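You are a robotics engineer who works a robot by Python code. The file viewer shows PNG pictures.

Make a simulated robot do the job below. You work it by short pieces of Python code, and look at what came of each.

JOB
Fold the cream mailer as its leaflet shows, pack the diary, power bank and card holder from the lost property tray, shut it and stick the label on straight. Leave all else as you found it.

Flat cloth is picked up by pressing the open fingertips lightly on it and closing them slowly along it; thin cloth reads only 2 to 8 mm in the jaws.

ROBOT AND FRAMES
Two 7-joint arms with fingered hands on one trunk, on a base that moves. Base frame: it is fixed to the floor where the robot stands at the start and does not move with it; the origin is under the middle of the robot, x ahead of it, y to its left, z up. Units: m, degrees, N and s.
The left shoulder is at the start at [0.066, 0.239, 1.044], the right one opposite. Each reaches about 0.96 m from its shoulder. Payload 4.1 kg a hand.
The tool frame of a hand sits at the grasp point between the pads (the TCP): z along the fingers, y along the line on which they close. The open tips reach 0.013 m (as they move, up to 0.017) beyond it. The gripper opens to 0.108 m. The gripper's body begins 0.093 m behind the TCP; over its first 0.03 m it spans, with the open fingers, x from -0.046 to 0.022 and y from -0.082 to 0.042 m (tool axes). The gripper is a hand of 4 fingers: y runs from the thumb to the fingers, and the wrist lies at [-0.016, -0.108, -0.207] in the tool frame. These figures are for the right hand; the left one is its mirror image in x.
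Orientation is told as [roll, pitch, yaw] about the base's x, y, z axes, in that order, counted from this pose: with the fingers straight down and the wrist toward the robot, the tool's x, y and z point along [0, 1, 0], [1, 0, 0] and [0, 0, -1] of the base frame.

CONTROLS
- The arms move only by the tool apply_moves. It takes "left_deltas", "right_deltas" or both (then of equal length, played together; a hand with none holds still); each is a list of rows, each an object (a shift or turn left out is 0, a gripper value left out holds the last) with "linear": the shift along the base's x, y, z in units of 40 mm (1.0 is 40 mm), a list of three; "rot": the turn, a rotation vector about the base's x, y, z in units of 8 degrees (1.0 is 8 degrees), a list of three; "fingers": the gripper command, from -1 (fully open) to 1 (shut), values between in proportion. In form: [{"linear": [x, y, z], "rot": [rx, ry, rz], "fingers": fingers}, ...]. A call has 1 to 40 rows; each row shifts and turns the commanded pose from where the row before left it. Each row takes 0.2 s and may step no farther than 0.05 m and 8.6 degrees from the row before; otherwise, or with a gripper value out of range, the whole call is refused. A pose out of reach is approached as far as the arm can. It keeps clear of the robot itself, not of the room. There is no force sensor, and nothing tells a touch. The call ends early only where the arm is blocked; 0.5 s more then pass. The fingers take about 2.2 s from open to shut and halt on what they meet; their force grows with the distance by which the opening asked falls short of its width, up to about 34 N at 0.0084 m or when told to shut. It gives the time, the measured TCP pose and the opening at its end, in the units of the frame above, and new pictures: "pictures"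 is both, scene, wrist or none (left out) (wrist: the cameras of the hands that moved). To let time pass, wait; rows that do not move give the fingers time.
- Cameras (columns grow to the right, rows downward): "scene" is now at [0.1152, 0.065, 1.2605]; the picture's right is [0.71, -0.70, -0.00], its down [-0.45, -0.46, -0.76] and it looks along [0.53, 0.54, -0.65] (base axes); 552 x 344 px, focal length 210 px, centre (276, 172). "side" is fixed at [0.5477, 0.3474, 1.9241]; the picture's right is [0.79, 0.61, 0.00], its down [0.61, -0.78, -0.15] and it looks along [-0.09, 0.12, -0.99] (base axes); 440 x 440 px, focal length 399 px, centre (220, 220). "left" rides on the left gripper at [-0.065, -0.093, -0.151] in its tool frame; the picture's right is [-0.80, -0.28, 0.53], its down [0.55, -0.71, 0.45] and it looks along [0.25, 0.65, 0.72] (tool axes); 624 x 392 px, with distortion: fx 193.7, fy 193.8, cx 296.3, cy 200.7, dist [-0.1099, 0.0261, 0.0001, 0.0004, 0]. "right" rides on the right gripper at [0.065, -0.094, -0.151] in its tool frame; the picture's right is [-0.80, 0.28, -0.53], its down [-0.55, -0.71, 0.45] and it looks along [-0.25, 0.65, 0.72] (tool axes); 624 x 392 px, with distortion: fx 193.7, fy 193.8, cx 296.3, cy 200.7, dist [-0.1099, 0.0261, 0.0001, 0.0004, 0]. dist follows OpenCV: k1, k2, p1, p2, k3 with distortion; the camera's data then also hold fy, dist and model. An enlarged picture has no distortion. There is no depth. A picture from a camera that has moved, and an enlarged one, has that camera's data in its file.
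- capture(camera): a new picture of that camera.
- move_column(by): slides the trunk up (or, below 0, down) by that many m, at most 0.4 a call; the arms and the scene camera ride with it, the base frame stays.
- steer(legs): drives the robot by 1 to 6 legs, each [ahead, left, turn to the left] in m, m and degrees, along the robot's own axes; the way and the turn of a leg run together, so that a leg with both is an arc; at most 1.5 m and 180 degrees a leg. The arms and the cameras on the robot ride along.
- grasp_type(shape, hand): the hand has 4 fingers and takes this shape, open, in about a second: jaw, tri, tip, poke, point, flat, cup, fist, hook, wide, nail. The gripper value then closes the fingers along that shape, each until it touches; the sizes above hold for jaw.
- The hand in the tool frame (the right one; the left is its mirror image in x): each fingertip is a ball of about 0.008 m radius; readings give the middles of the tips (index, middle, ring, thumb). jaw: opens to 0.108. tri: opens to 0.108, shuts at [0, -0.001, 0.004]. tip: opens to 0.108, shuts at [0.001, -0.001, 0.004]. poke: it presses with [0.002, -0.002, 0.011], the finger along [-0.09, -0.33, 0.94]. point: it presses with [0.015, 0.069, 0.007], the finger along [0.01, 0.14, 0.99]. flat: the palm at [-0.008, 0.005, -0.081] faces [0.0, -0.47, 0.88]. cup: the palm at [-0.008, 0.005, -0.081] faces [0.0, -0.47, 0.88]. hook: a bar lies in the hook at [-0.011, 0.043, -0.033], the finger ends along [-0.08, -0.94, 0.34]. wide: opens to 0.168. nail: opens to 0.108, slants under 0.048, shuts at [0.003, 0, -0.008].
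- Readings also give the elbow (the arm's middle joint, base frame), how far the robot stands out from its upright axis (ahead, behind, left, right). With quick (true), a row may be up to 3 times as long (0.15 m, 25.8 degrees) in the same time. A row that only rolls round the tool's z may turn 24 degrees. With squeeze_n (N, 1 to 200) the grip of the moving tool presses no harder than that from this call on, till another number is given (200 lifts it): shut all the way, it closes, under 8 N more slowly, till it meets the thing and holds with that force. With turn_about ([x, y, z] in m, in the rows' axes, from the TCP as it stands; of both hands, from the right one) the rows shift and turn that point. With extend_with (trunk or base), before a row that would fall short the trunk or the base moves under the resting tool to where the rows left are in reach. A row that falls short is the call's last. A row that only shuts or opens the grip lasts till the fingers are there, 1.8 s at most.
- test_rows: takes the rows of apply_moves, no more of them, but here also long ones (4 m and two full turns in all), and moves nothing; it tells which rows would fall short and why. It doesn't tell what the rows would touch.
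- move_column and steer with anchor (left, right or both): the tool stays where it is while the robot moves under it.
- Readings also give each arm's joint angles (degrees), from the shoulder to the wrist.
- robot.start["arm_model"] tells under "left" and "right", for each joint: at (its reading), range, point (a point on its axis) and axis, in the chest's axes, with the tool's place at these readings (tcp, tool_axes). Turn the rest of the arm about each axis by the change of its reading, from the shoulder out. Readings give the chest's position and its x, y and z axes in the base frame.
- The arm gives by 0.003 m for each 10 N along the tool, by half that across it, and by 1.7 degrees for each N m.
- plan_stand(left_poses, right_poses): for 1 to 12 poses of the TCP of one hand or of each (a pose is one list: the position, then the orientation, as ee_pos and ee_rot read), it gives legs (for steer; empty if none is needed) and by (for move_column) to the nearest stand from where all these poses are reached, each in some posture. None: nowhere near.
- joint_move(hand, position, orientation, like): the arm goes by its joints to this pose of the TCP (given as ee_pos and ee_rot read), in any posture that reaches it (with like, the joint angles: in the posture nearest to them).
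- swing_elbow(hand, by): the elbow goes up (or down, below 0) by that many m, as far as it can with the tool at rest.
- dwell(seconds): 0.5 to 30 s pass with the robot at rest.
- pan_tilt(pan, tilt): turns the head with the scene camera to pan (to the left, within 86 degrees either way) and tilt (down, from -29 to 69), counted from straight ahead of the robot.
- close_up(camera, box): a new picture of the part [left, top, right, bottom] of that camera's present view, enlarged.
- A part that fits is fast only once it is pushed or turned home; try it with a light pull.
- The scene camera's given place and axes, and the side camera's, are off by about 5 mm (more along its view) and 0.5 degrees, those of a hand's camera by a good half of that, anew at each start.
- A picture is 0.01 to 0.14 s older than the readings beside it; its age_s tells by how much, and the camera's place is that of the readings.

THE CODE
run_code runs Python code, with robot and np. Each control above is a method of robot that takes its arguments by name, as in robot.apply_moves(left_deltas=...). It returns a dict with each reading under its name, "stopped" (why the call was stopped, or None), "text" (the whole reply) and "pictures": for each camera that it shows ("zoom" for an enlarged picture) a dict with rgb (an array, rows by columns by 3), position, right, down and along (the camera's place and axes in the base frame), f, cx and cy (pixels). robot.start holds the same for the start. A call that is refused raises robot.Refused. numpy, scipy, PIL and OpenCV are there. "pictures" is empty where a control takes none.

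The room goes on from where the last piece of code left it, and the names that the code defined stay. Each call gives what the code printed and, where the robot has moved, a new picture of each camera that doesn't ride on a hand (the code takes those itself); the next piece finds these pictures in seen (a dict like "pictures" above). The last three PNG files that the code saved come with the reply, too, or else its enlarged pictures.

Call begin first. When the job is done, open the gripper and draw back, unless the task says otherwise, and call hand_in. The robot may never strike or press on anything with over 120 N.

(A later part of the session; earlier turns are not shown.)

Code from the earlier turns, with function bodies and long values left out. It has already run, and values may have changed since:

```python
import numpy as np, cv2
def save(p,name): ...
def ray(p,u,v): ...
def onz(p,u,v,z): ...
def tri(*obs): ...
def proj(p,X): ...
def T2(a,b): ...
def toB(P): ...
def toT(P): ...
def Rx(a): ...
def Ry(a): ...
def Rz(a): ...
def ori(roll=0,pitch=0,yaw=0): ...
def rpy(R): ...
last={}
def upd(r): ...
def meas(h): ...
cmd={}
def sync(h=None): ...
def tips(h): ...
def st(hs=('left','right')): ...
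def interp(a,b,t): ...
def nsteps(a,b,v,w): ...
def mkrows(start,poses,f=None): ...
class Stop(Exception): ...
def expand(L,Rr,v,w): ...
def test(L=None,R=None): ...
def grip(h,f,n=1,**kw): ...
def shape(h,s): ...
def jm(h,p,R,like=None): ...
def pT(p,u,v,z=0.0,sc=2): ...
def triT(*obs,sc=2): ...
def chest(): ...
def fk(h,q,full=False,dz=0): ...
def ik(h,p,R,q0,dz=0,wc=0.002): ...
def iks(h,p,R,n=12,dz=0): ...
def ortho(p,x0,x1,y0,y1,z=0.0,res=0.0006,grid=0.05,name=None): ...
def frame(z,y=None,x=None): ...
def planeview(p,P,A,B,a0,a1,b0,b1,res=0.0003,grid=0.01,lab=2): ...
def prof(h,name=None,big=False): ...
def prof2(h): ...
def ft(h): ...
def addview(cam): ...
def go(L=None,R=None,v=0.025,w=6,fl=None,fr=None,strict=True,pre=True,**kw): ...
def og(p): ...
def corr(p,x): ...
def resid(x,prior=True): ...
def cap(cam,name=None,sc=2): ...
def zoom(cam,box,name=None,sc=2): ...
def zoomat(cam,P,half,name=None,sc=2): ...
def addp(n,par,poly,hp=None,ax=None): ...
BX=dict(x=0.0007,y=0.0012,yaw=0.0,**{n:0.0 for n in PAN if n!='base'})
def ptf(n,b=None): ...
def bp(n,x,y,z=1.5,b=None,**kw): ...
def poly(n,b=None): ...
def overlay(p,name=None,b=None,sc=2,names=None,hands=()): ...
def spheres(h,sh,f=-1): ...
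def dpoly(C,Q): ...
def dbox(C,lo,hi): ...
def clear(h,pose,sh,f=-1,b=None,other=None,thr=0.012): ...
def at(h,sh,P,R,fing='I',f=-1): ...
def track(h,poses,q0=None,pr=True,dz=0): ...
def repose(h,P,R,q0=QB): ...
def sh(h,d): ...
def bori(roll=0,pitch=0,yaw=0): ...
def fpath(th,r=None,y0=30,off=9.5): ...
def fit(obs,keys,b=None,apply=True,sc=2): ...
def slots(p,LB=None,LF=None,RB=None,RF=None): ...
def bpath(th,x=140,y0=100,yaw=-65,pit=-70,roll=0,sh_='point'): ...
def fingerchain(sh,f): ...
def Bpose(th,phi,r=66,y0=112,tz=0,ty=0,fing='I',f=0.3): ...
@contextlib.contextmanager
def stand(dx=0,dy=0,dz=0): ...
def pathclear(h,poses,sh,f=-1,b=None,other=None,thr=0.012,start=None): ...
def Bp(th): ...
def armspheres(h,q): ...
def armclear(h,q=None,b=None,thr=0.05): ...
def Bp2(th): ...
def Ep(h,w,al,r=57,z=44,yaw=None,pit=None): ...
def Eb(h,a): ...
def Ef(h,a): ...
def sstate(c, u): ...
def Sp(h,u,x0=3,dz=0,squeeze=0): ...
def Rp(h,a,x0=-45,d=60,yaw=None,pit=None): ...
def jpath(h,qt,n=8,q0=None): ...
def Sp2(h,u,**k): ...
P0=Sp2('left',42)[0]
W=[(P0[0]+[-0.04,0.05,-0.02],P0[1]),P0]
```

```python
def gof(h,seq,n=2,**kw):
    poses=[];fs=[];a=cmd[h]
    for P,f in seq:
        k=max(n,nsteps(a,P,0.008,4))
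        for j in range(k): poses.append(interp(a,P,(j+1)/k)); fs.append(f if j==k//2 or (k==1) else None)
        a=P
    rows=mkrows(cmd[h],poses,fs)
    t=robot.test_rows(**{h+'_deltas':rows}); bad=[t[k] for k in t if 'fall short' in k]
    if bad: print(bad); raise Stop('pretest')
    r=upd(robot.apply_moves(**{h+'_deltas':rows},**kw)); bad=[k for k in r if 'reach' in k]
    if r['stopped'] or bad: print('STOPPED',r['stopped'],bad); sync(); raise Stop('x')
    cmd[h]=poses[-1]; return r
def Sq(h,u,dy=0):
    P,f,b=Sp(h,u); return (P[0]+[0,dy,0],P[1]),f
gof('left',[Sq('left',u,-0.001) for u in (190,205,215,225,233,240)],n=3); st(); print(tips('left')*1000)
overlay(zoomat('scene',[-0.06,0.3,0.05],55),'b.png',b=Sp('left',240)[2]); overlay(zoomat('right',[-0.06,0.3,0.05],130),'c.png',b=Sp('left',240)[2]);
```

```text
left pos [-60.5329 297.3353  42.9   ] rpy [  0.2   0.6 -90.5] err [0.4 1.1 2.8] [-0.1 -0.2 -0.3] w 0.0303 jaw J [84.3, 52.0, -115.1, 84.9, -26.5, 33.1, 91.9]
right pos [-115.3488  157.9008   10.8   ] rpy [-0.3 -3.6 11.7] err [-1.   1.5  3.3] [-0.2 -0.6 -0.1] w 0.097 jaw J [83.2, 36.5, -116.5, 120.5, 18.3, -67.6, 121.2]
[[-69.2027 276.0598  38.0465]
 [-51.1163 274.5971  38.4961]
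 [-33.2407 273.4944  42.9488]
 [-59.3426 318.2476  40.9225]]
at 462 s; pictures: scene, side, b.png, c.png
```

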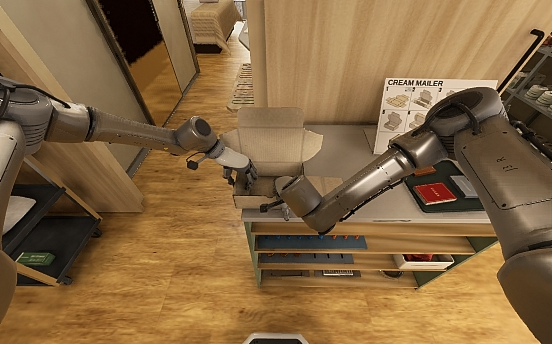

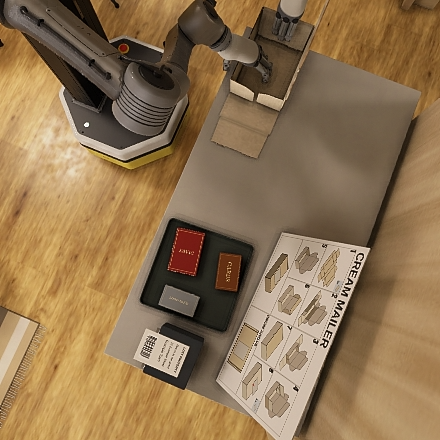

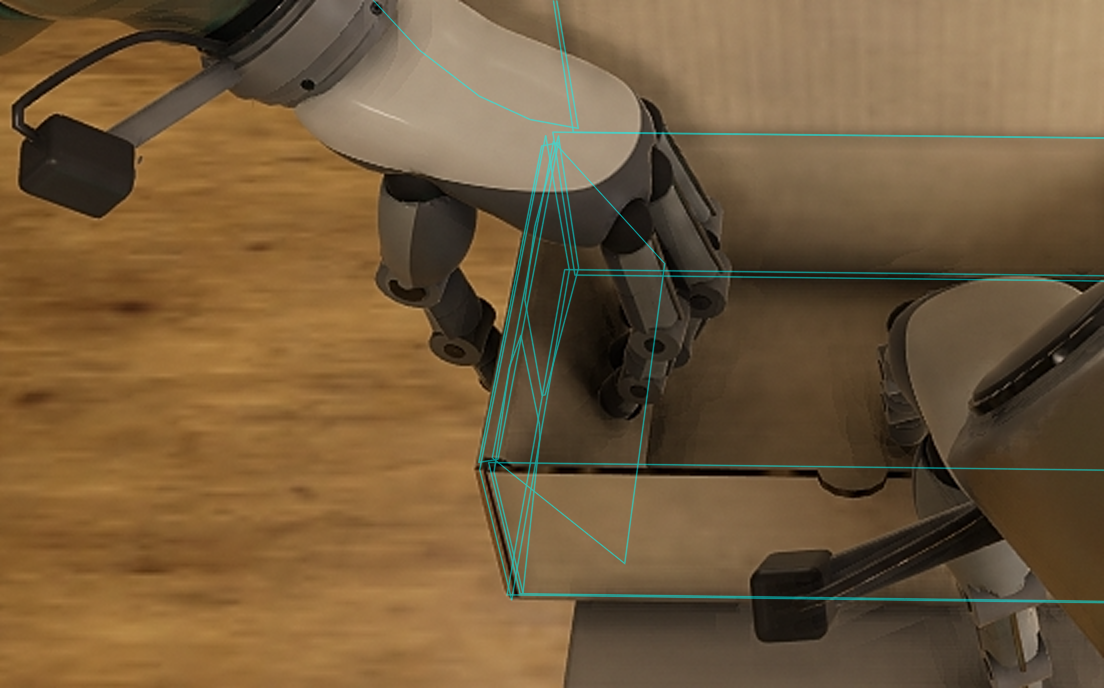

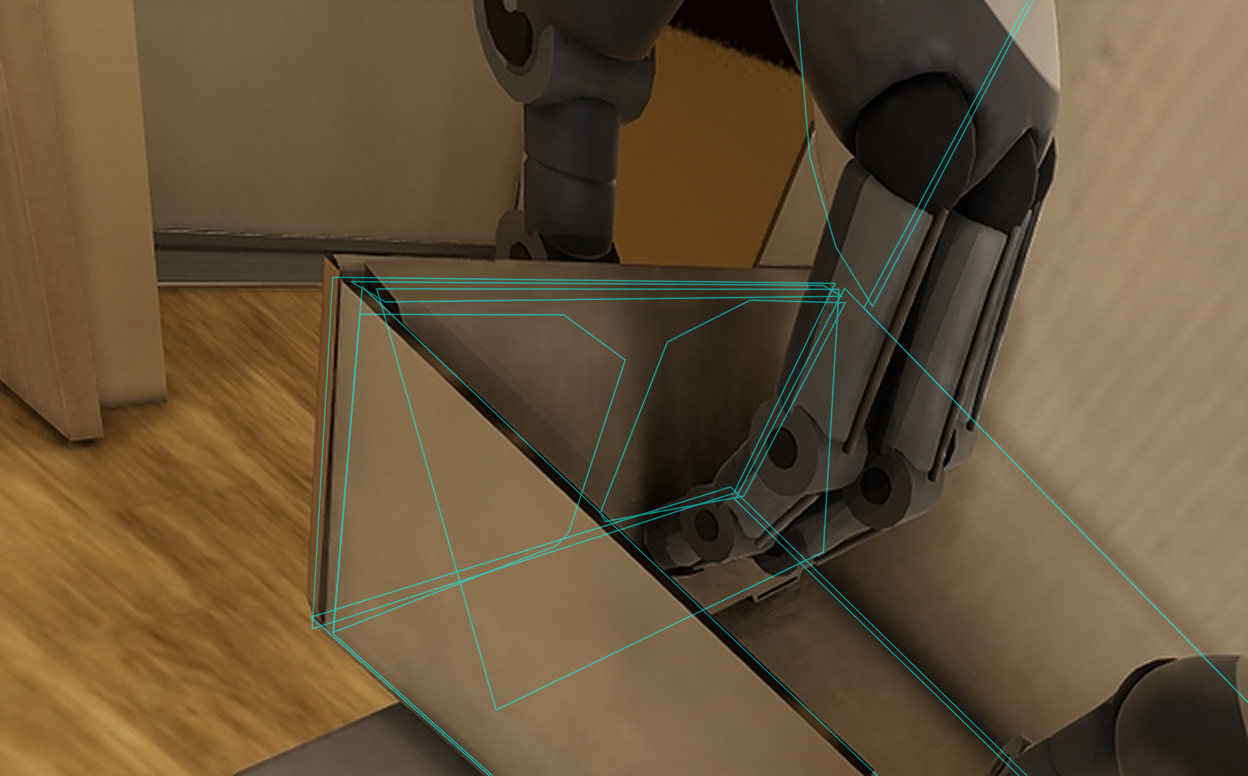

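```python
def Sq(h,u,dy=0,dz=-0.003):
    P,f,b=Sp(h,u); return (P[0]+[0,dy,dz],P[1]),f
gof('left',[Sq('left',u) for u in (248,255,262)],n=3); st(); print(tips('left')*1000)
overlay(zoomat('right',[-0.06,0.3,0.04],100),'a.png',b=Sp('left',262)[2],names=['base'])
gof('left',[Sq('left',270)],n=3); grip('left',1,n=3); st(); print(tips('left')*1000)
overlay(zoomat('scene',[-0.06,0.3,0.04],45),'b.png',b=Sp('left',270)[2]); overlay(zoomat('right',[-0.06,0.3,0.04],100),'c.png',b=Sp('left',270)[2],names=['base']);
```

```text
left pos [-62.1344 302.5319  37.6   ] rpy [ -0.1   7.2 -90.3] err [-1.3 -2.8  7.7] [-0.6  0.1 -0.1] w 0.0234 jaw J [89.0, 48.9, -120.9, 84.1, -29.3, 32.5, 97.6]
right pos [-113.6186  157.0196   11.9   ] rpy [-0.1 -3.5 11.8] err [0.7 0.7 4.4] [ 0.  -0.5 -0. ] w 0.0966 jaw J [83.2, 36.4, -116.5, 120.3, 18.4, -67.3, 121.1]
[[-71.4273 285.4545  33.5376]
 [-52.2355 284.2063  32.2501]
 [-35.8235 284.9489  36.8617]
 [-61.8557 318.4328  36.9879]]
left pos [-61.8679 307.7424  33.9   ] rpy [  0.3   8.7 -90.6] err [-1.  -0.8  5.8] [-0.2 -0.3 -0.5] w 0.0144 jaw J [89.9, 48.6, -122.3, 84.3, -30.3, 32.0, 98.5]
right pos [-114.2684  157.2985   12.9   ] rpy [-0.1 -3.6 11.9] err [0.1 0.9 5.4] [ 0.  -0.6  0.1] w 0.0981 jaw J [83.2, 36.5, -116.5, 120.4, 18.3, -67.4, 121.1]
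[[-65.6593 297.4788  29.1678]
 [-52.2778 296.2568  30.2872]
 [-34.8943 296.5585  34.3987]
 [-62.6757 316.3973  34.9148]]
at 467 s; pictures: scene, side, a.png, b.png, c.png
```

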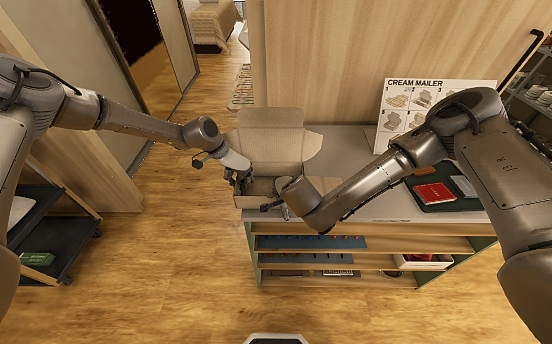

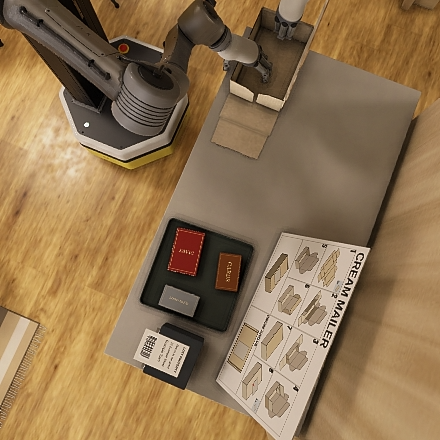

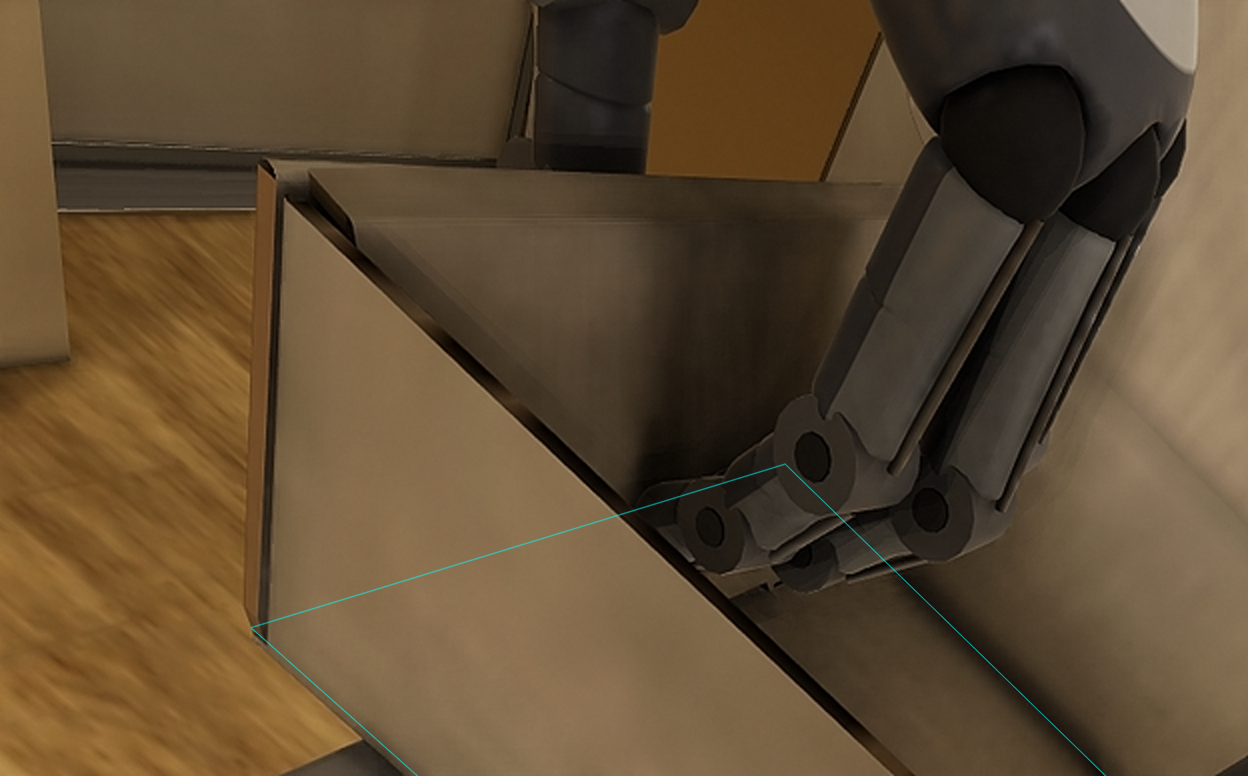

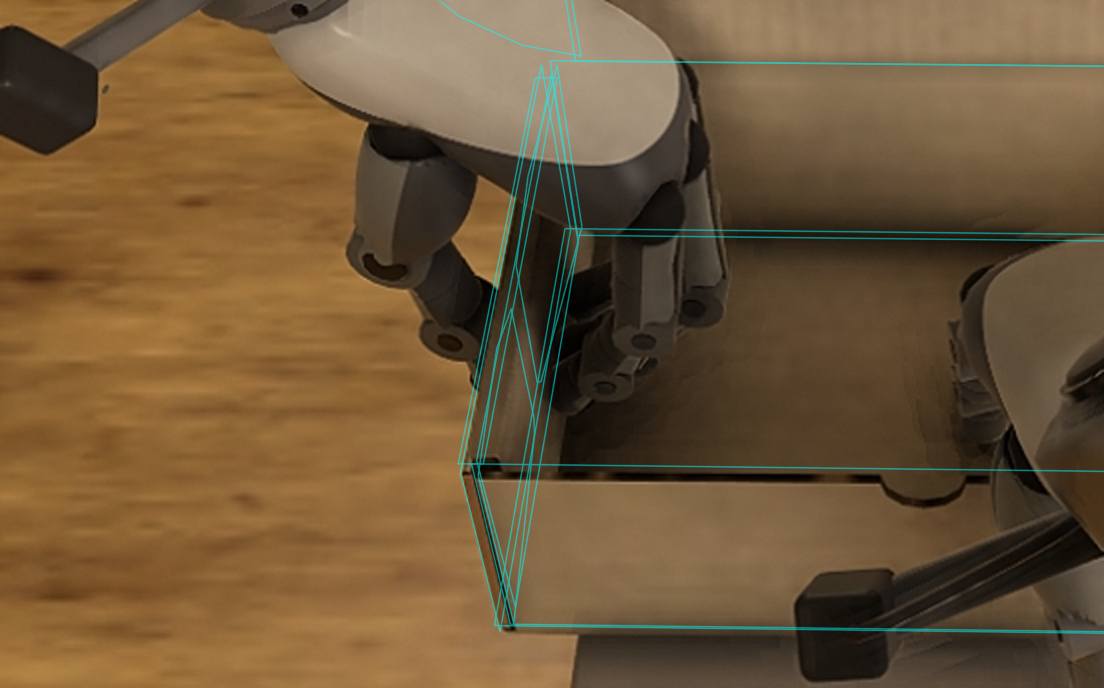

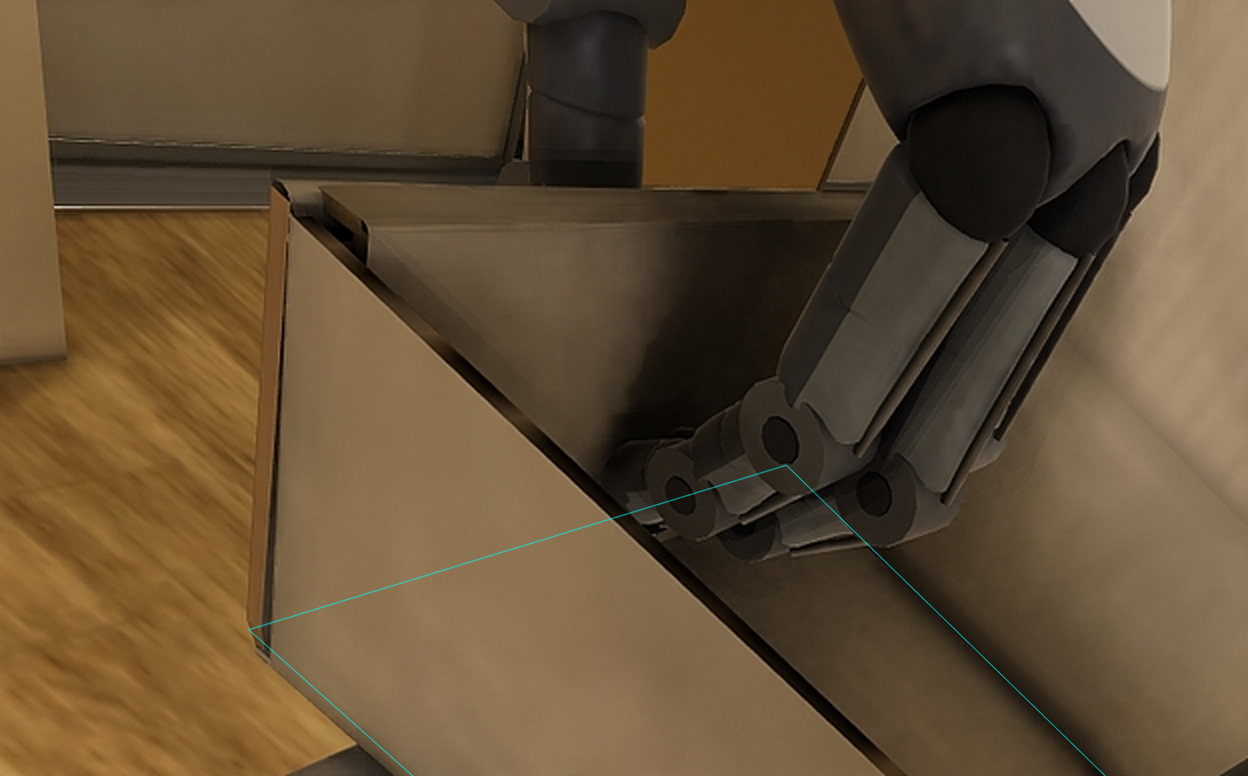

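```python
go(L=sh('left',[0,-0.002,0.005]),v=0.003); print(last['left_width'],ft('left'))
grip('left',1,n=3); print(last['left_width'],ft('left'))
grip('left',0.45,n=2); st(['left']); print(tips('left')*1000)
overlay(zoomat('scene',[-0.06,0.3,0.04],45),'b.png',b=Sp('left',270)[2],names=['base']); overlay(zoomat('right',[-0.06,0.3,0.04],100),'c.png',b=Sp('left',270)[2],names=['base']); zoomat('left',[-0.06,0.3,0.04],110,'a.png');
```

```text
0.0117 [[-10.9  11.5   3.3]
 [  9.7  11.8   1.9]
 [ 27.1  10.7  -2. ]
 [ -1.4  -8.9   1.4]]
0.0096 [[-11.8  11.9   4.4]
 [  9.1  11.7   2.1]
 [ 27.1  10.7  -2. ]
 [ -1.4  -8.9   1.4]]
left pos [-62.2311 309.0833  33.5   ] rpy [  0.2   8.8 -90.2] err [-1.4  2.6  0.4] [-0.1 -0.2 -0. ] w 0.0304 jaw J [90.3, 48.6, -122.7, 84.7, -30.5, 31.7, 99.2]
[[-71.3895 287.9533  25.7394]
 [-52.2985 286.1729  26.3511]
 [-35.3113 286.3138  30.2874]
 [-61.3389 332.3822  33.9732]]
at 471 s; pictures: scene, side, b.png, c.png, a.png
```

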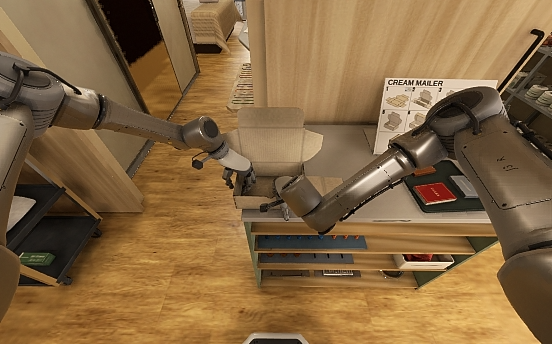

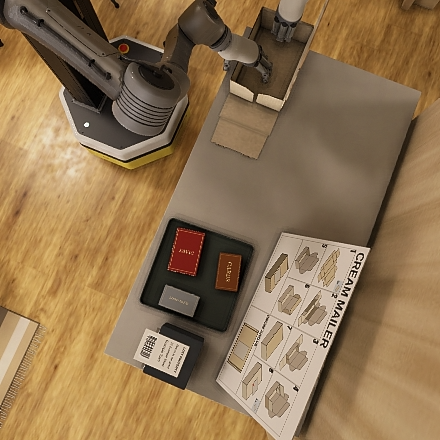

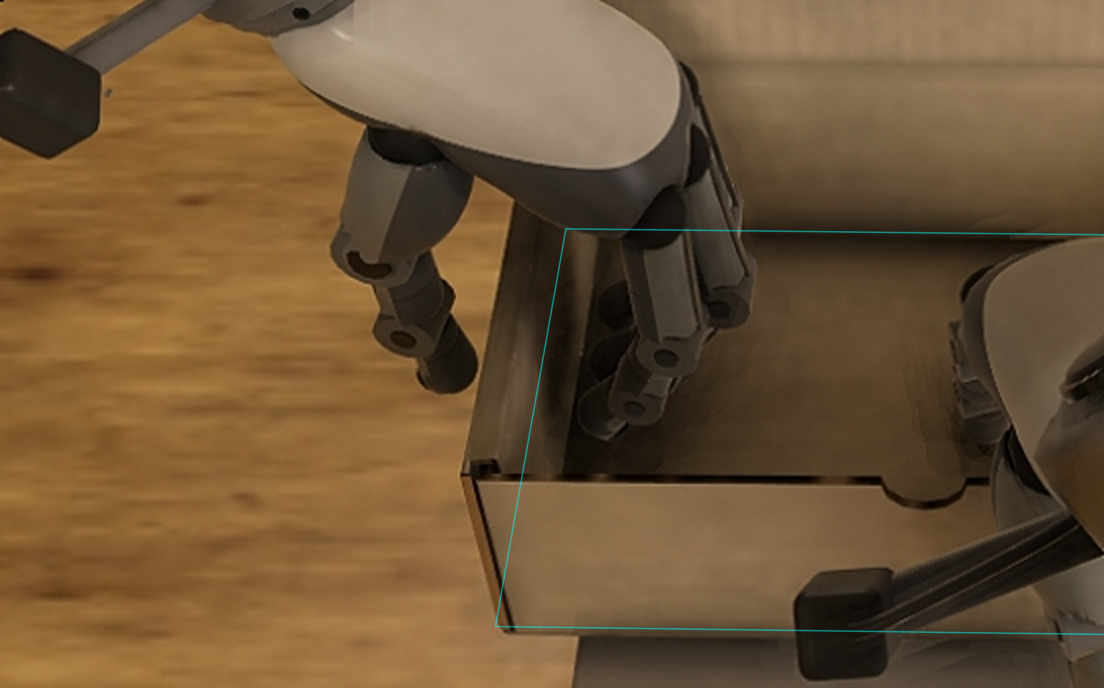

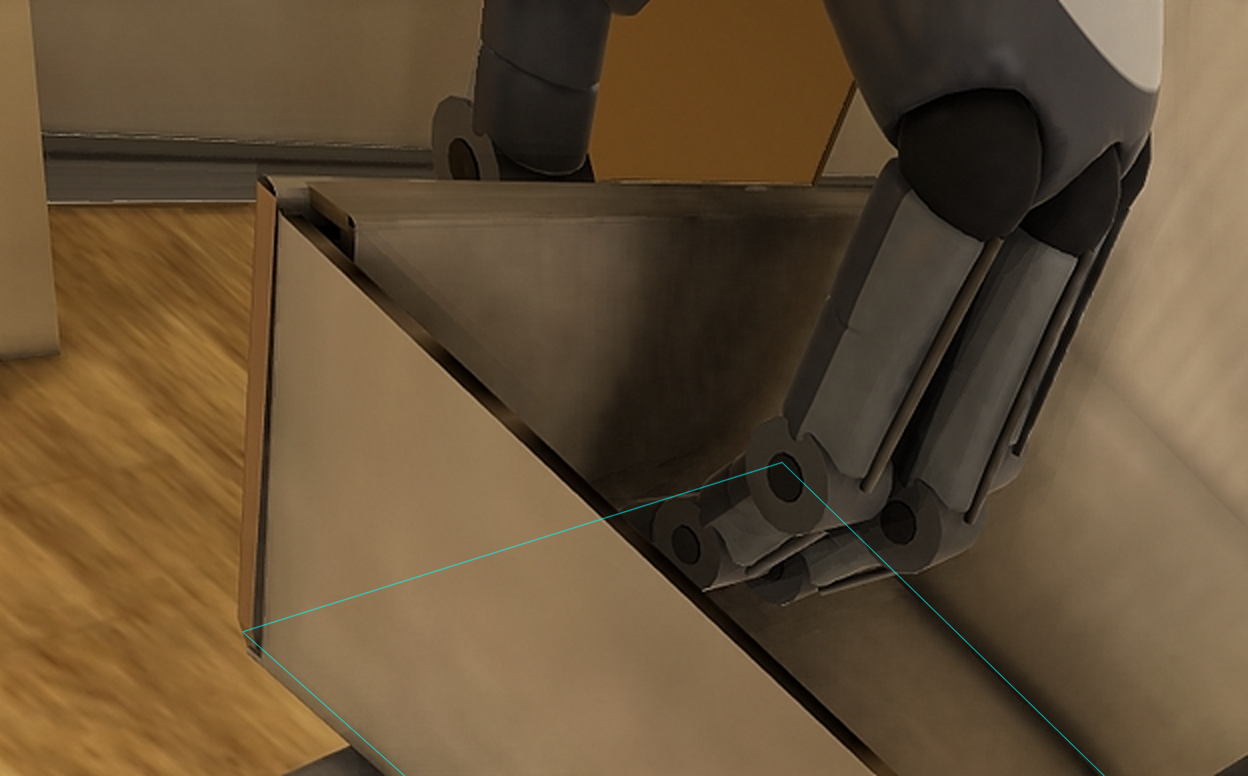

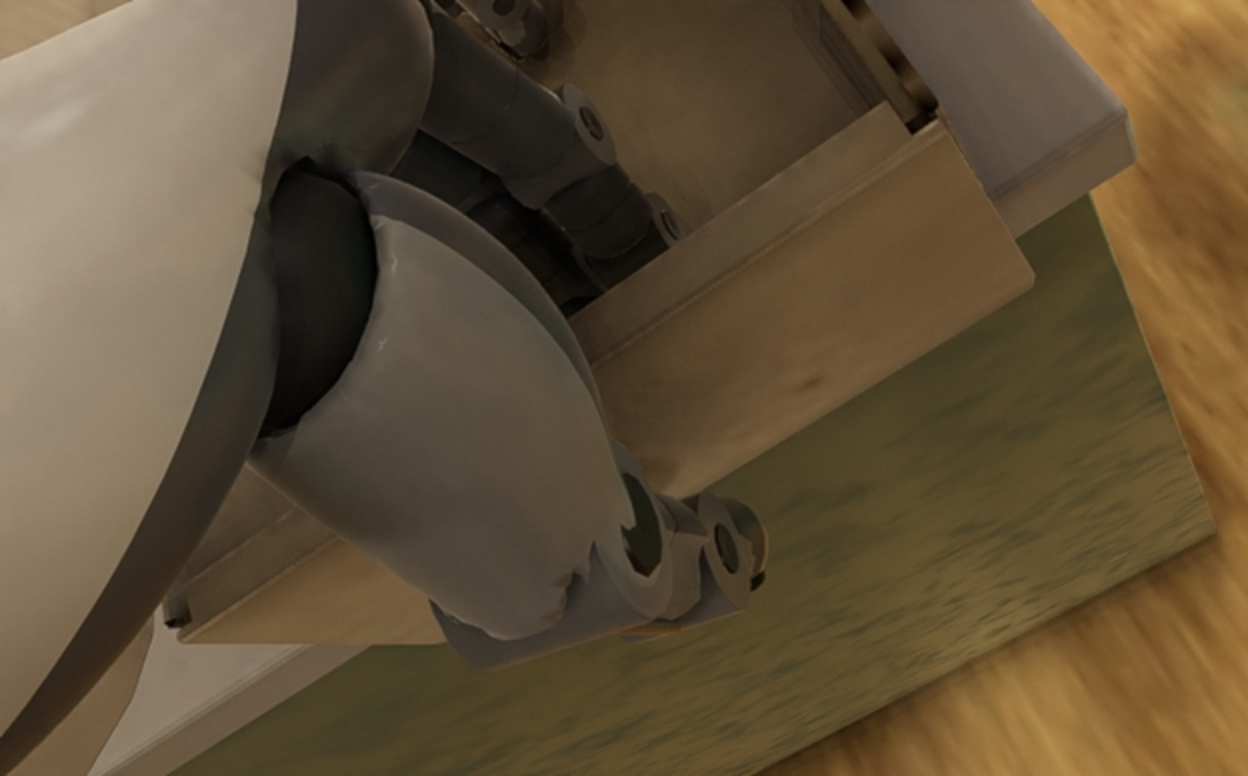

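```python
grip('left',0.1)
go(L=sh('left',[0,0,0.075]),v=0.012); go(L=(cmd['left'][0]+[-0.05,0.1,0.04],bori(0,-10,-70)))
p1=zoomat('scene',[-0.06,0.27,0.03],45,'a.png'); p2=zoomat('right',[-0.05,0.29,0.03],100,'b.png'); p3=zoomat('side',[-0.055,0.28,0.03],40,'c.png')
```

```text
at 475 s; pictures: scene, side, a.png, b.png, c.png
```

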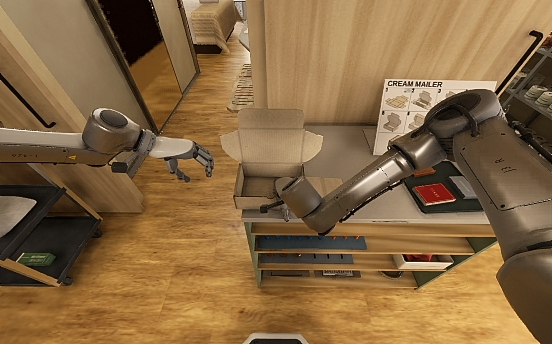

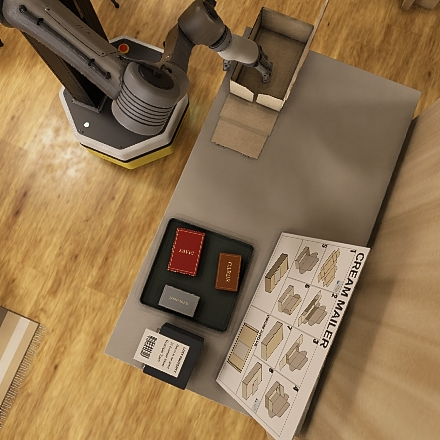

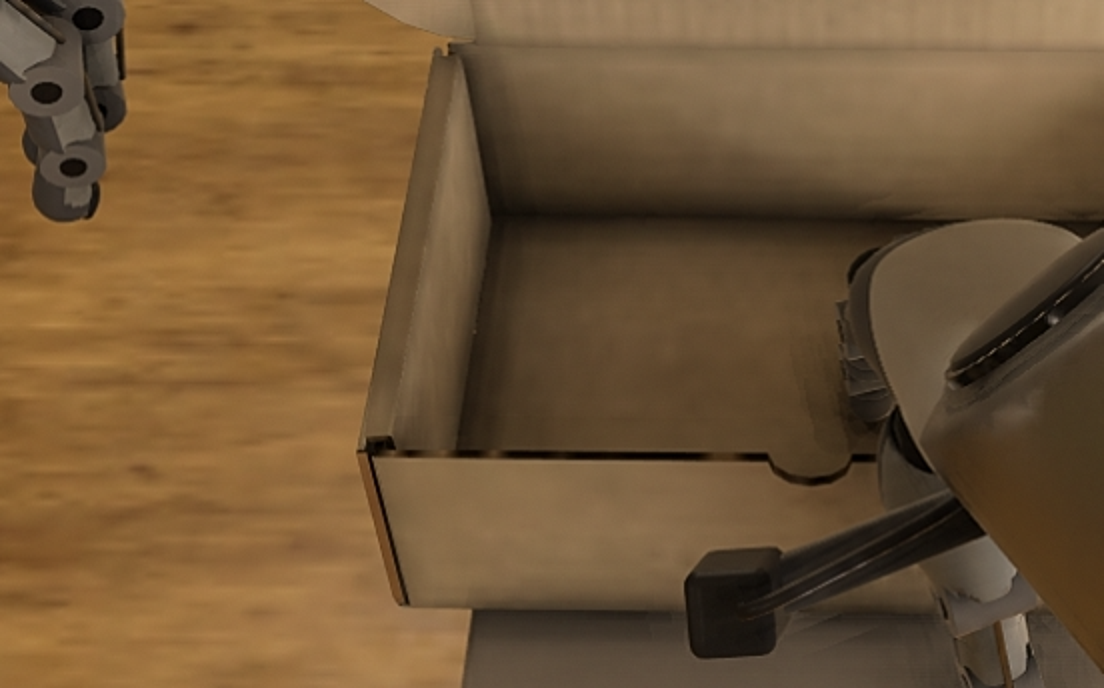

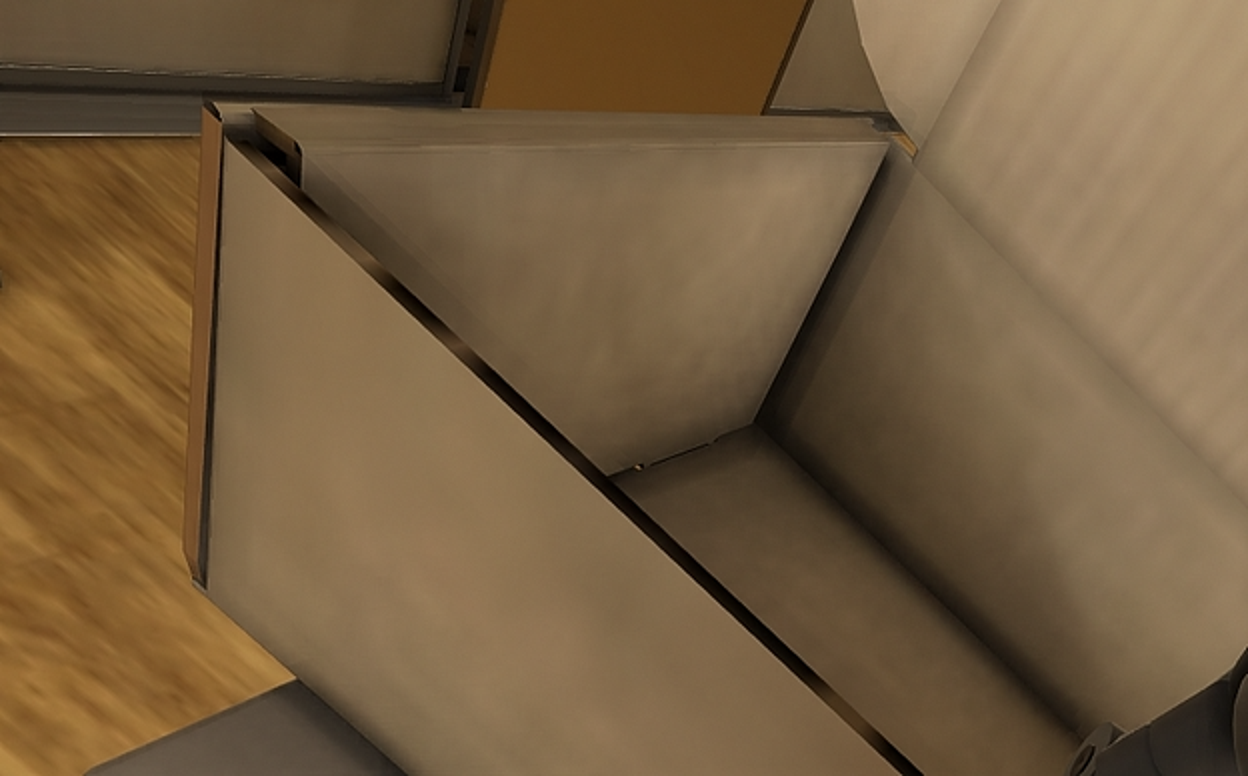

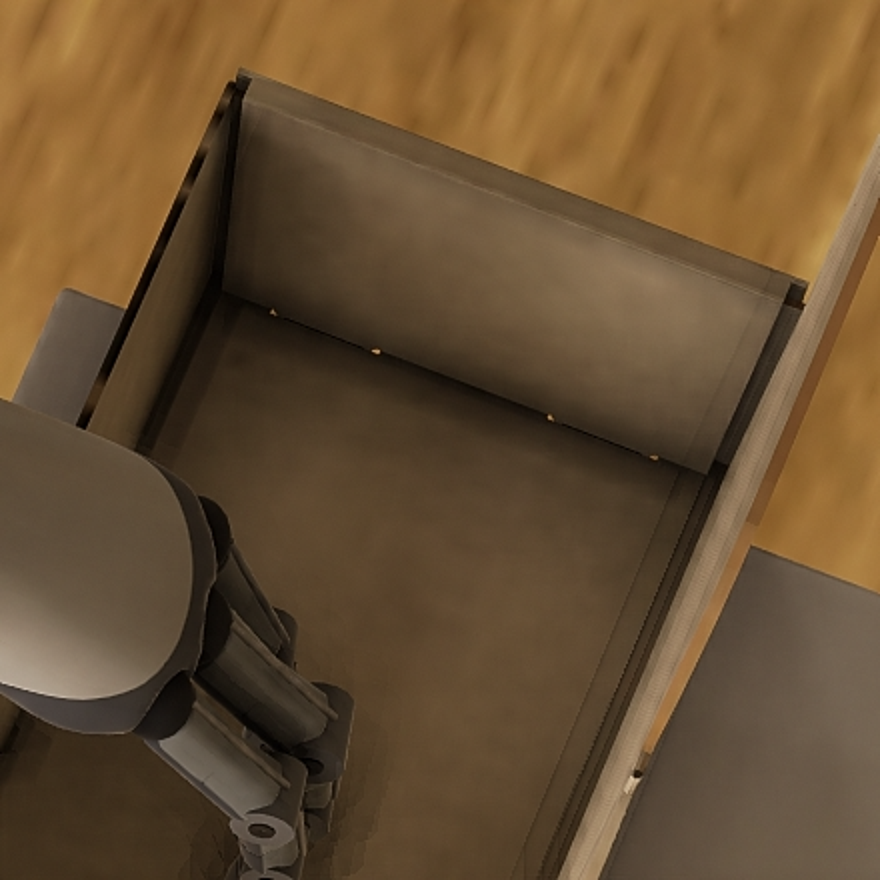

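```python
BX.update(sL=90,pL=90,iL=90,eFL=90,eBL=90)
fit([(p3,274,313,'base',-53.5,109.8,2),(p3,377,351,'base',-25.5,109.8,2),(p3,549,417,'base',25.5,109.8,2),(p3,655,457,'base',53.5,109.8,2)],['x','y','yaw'])
overlay(zoomat('side',[-0.055,0.15,0.03],90),'a.png')
gL=(bp('base',-3,115,45),bori(0,0,-90))
W=[(gL[0]+[0,0,0.07],gL[1]),gL]
print(pathclear('left',W,'jaw',0.1,other=('right',cmd['right'],'jaw',-0.8))); go(L=W[0]); go(L=gL,v=0.012)
grip('left',1,n=2,squeeze_n=20); st(['left']); print(tips('left')*1000)
W=[sh('right',[-0.005,0,0.115]),(cmd['right'][0]+[-0.12,-0.3,0.14],bori(0,-30,35))]
go(R=W[0],v=0.015); go(R=W[1]); st()
overlay(zoomat('scene',[-0.055,0.15,0.03],90),'b.png');
```

```text
{'x': -0.0536, 'y': 0.1926, 'yaw': 0.1203} res [ 1.8  0.3 -3.1 -0.5  4.2  1.4 -2.9 -1.2]
{}
left pos [-57.2857 306.2989  45.1   ] rpy [  0.3  -0.1 -90.3] err [-0.4 -1.3  0.1] [-0.1 -0.3 -0.4] w 0.0042 jaw J [83.5, 52.8, -114.8, 84.5, -25.1, 33.6, 89.6]
[[-64.6206 295.5299  40.9807]
 [-47.1127 296.237   40.2709]
 [-30.7393 295.9598  45.1571]
 [-57.9192 316.1974  42.2791]]
left pos [-57.5493 306.4736  45.7   ] rpy [  0.2   0.1 -90.1] err [-0.7 -1.1  0.7] [ 0.1 -0.2 -0.2] w 0.0044 jaw J [82.9, 52.5, -114.7, 84.0, -24.9, 33.5, 89.4]
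right pos [-235.1867 -141.5191  146.5   ] rpy [ -0.5 -30.1  35. ] err [-0.8  2.1 -1. ] [-0.3 -0.3 -0.4] w 0.0964 jaw J [94.6, 106.0, -142.5, 127.7, -97.0, -25.7, 171.7]
at 487 s; pictures: scene, side, a.png, b.png
```

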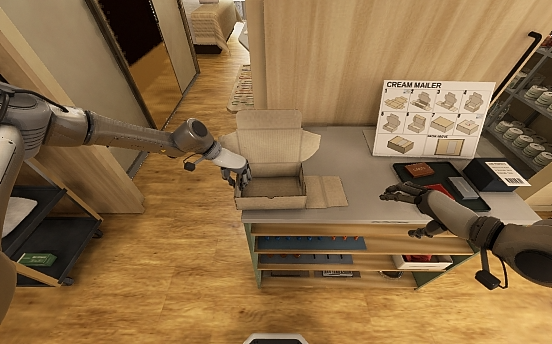

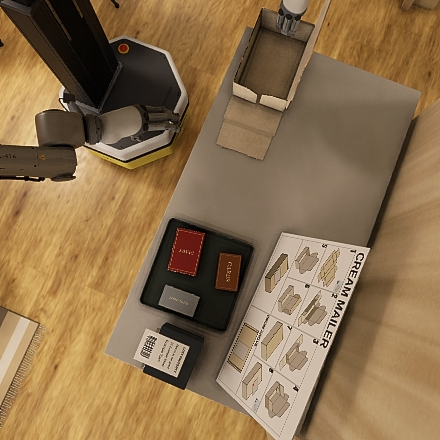

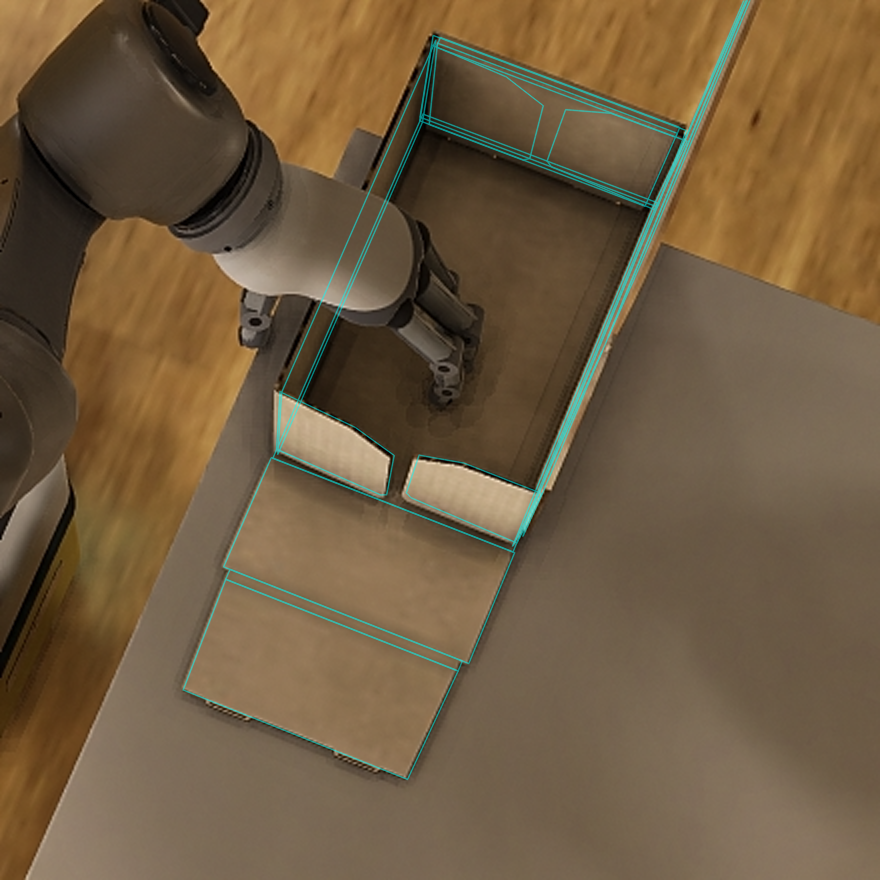

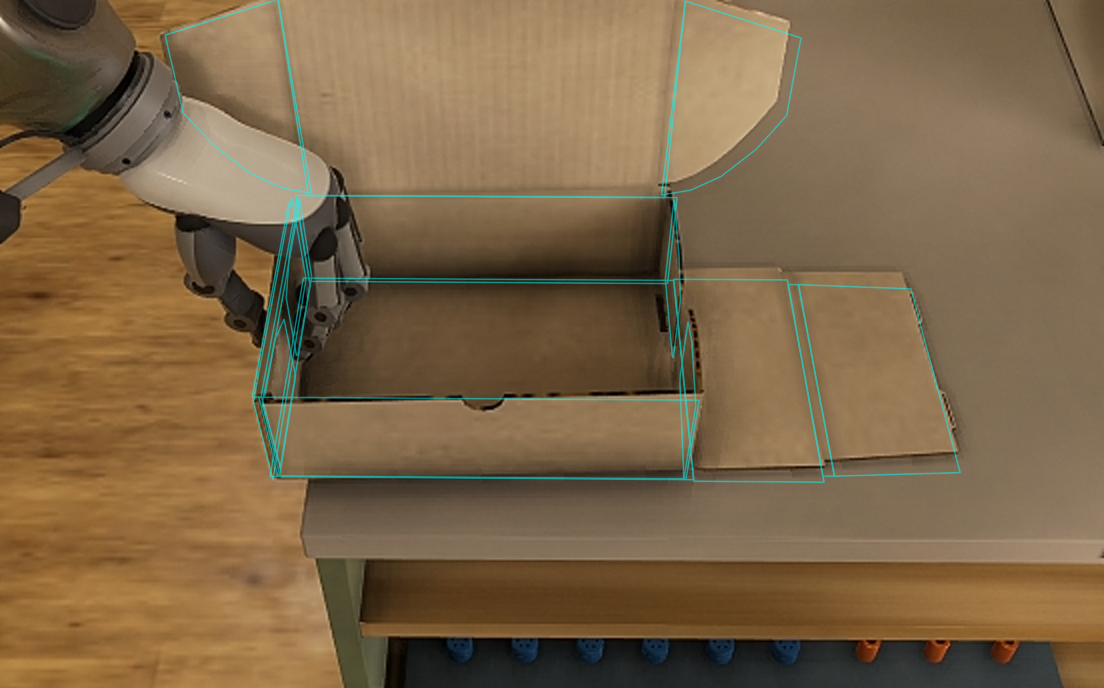

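```python
go(L=(cmd['left'][0]+[-0.02,-0.095,0.0015],Rz(-1.5)@cmd['left'][1]),v=0.008)
go(L=sh('left',[-0.05,0,0]),v=0.008); go(L=sh('left',[0,0,-0.0015]),v=0.008)
BX.update(x=-0.124,y=0.098,yaw=0)
p1=zoomat('scene',[-0.12,0.05,0.03],90); overlay(p1,'b.png'); p3=zoomat('side',[-0.12,0.05,0.03],90); overlay(p3,'a.png');
```

```text
at 493 s; pictures: scene, side, b.png, a.png
```

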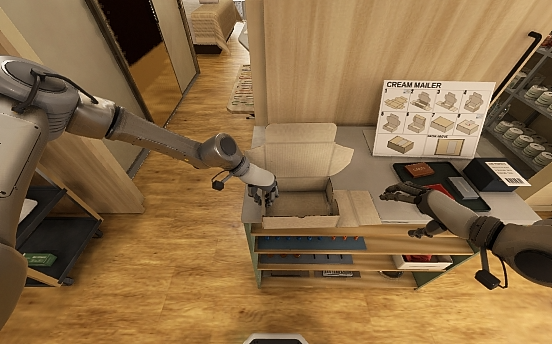

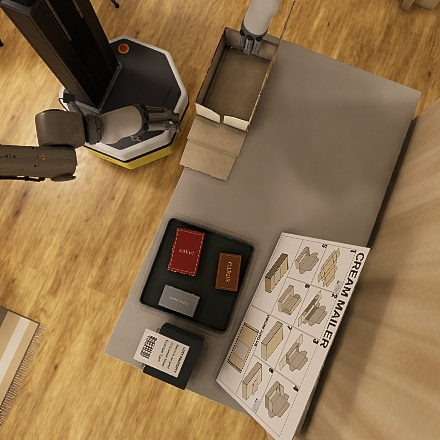

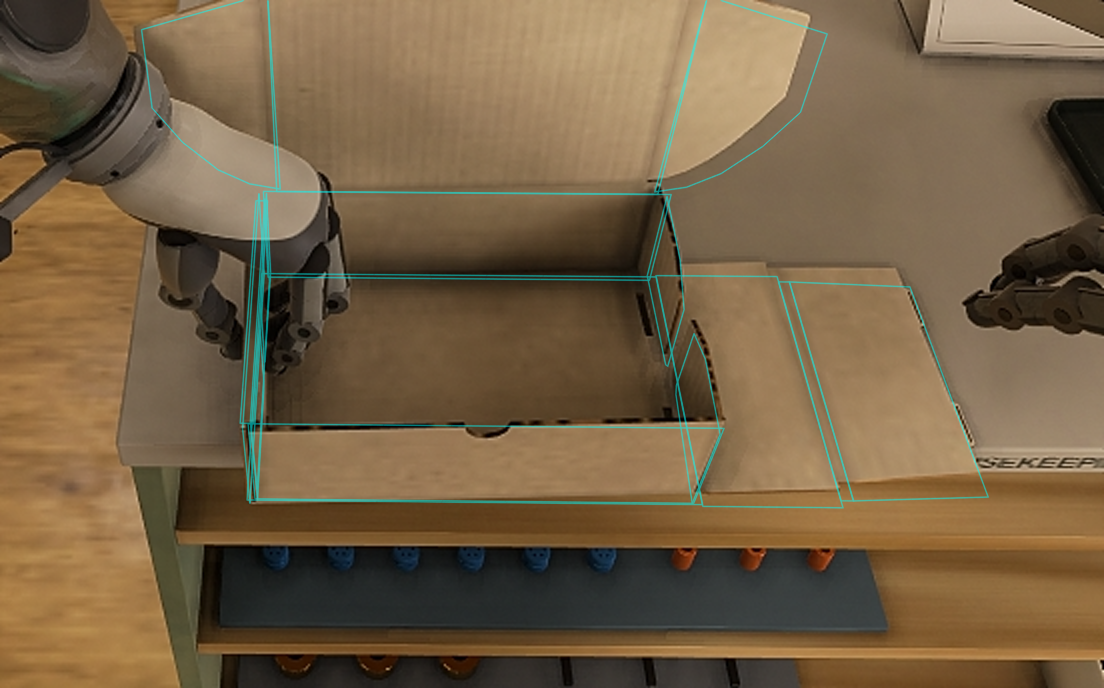

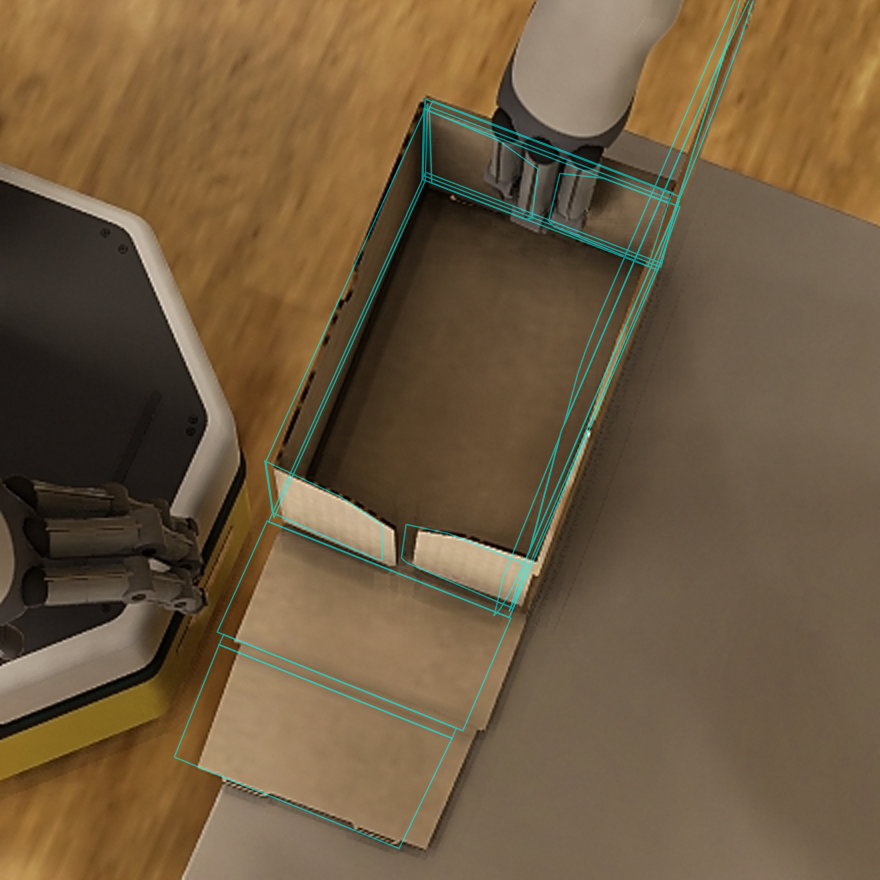

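```python
go(L=(cmd['left'][0],Rz(-3.5)@cmd['left'][1]),w=1)
grip('left',0.3,n=1,squeeze_n=200); go(L=sh('left',[0,0,0.075]),v=0.012); go(L=(cmd['left'][0]+[-0.05,0.06,0.03],bori(0,-5,-50)))
p1=zoomat('scene',[-0.12,0.05,0.03],90); overlay(p1,'b.png'); p3=zoomat('side',[-0.12,0.05,0.03],90); overlay(p3,'a.png');
```

```text
at 500 s; pictures: scene, side, b.png, a.png
```

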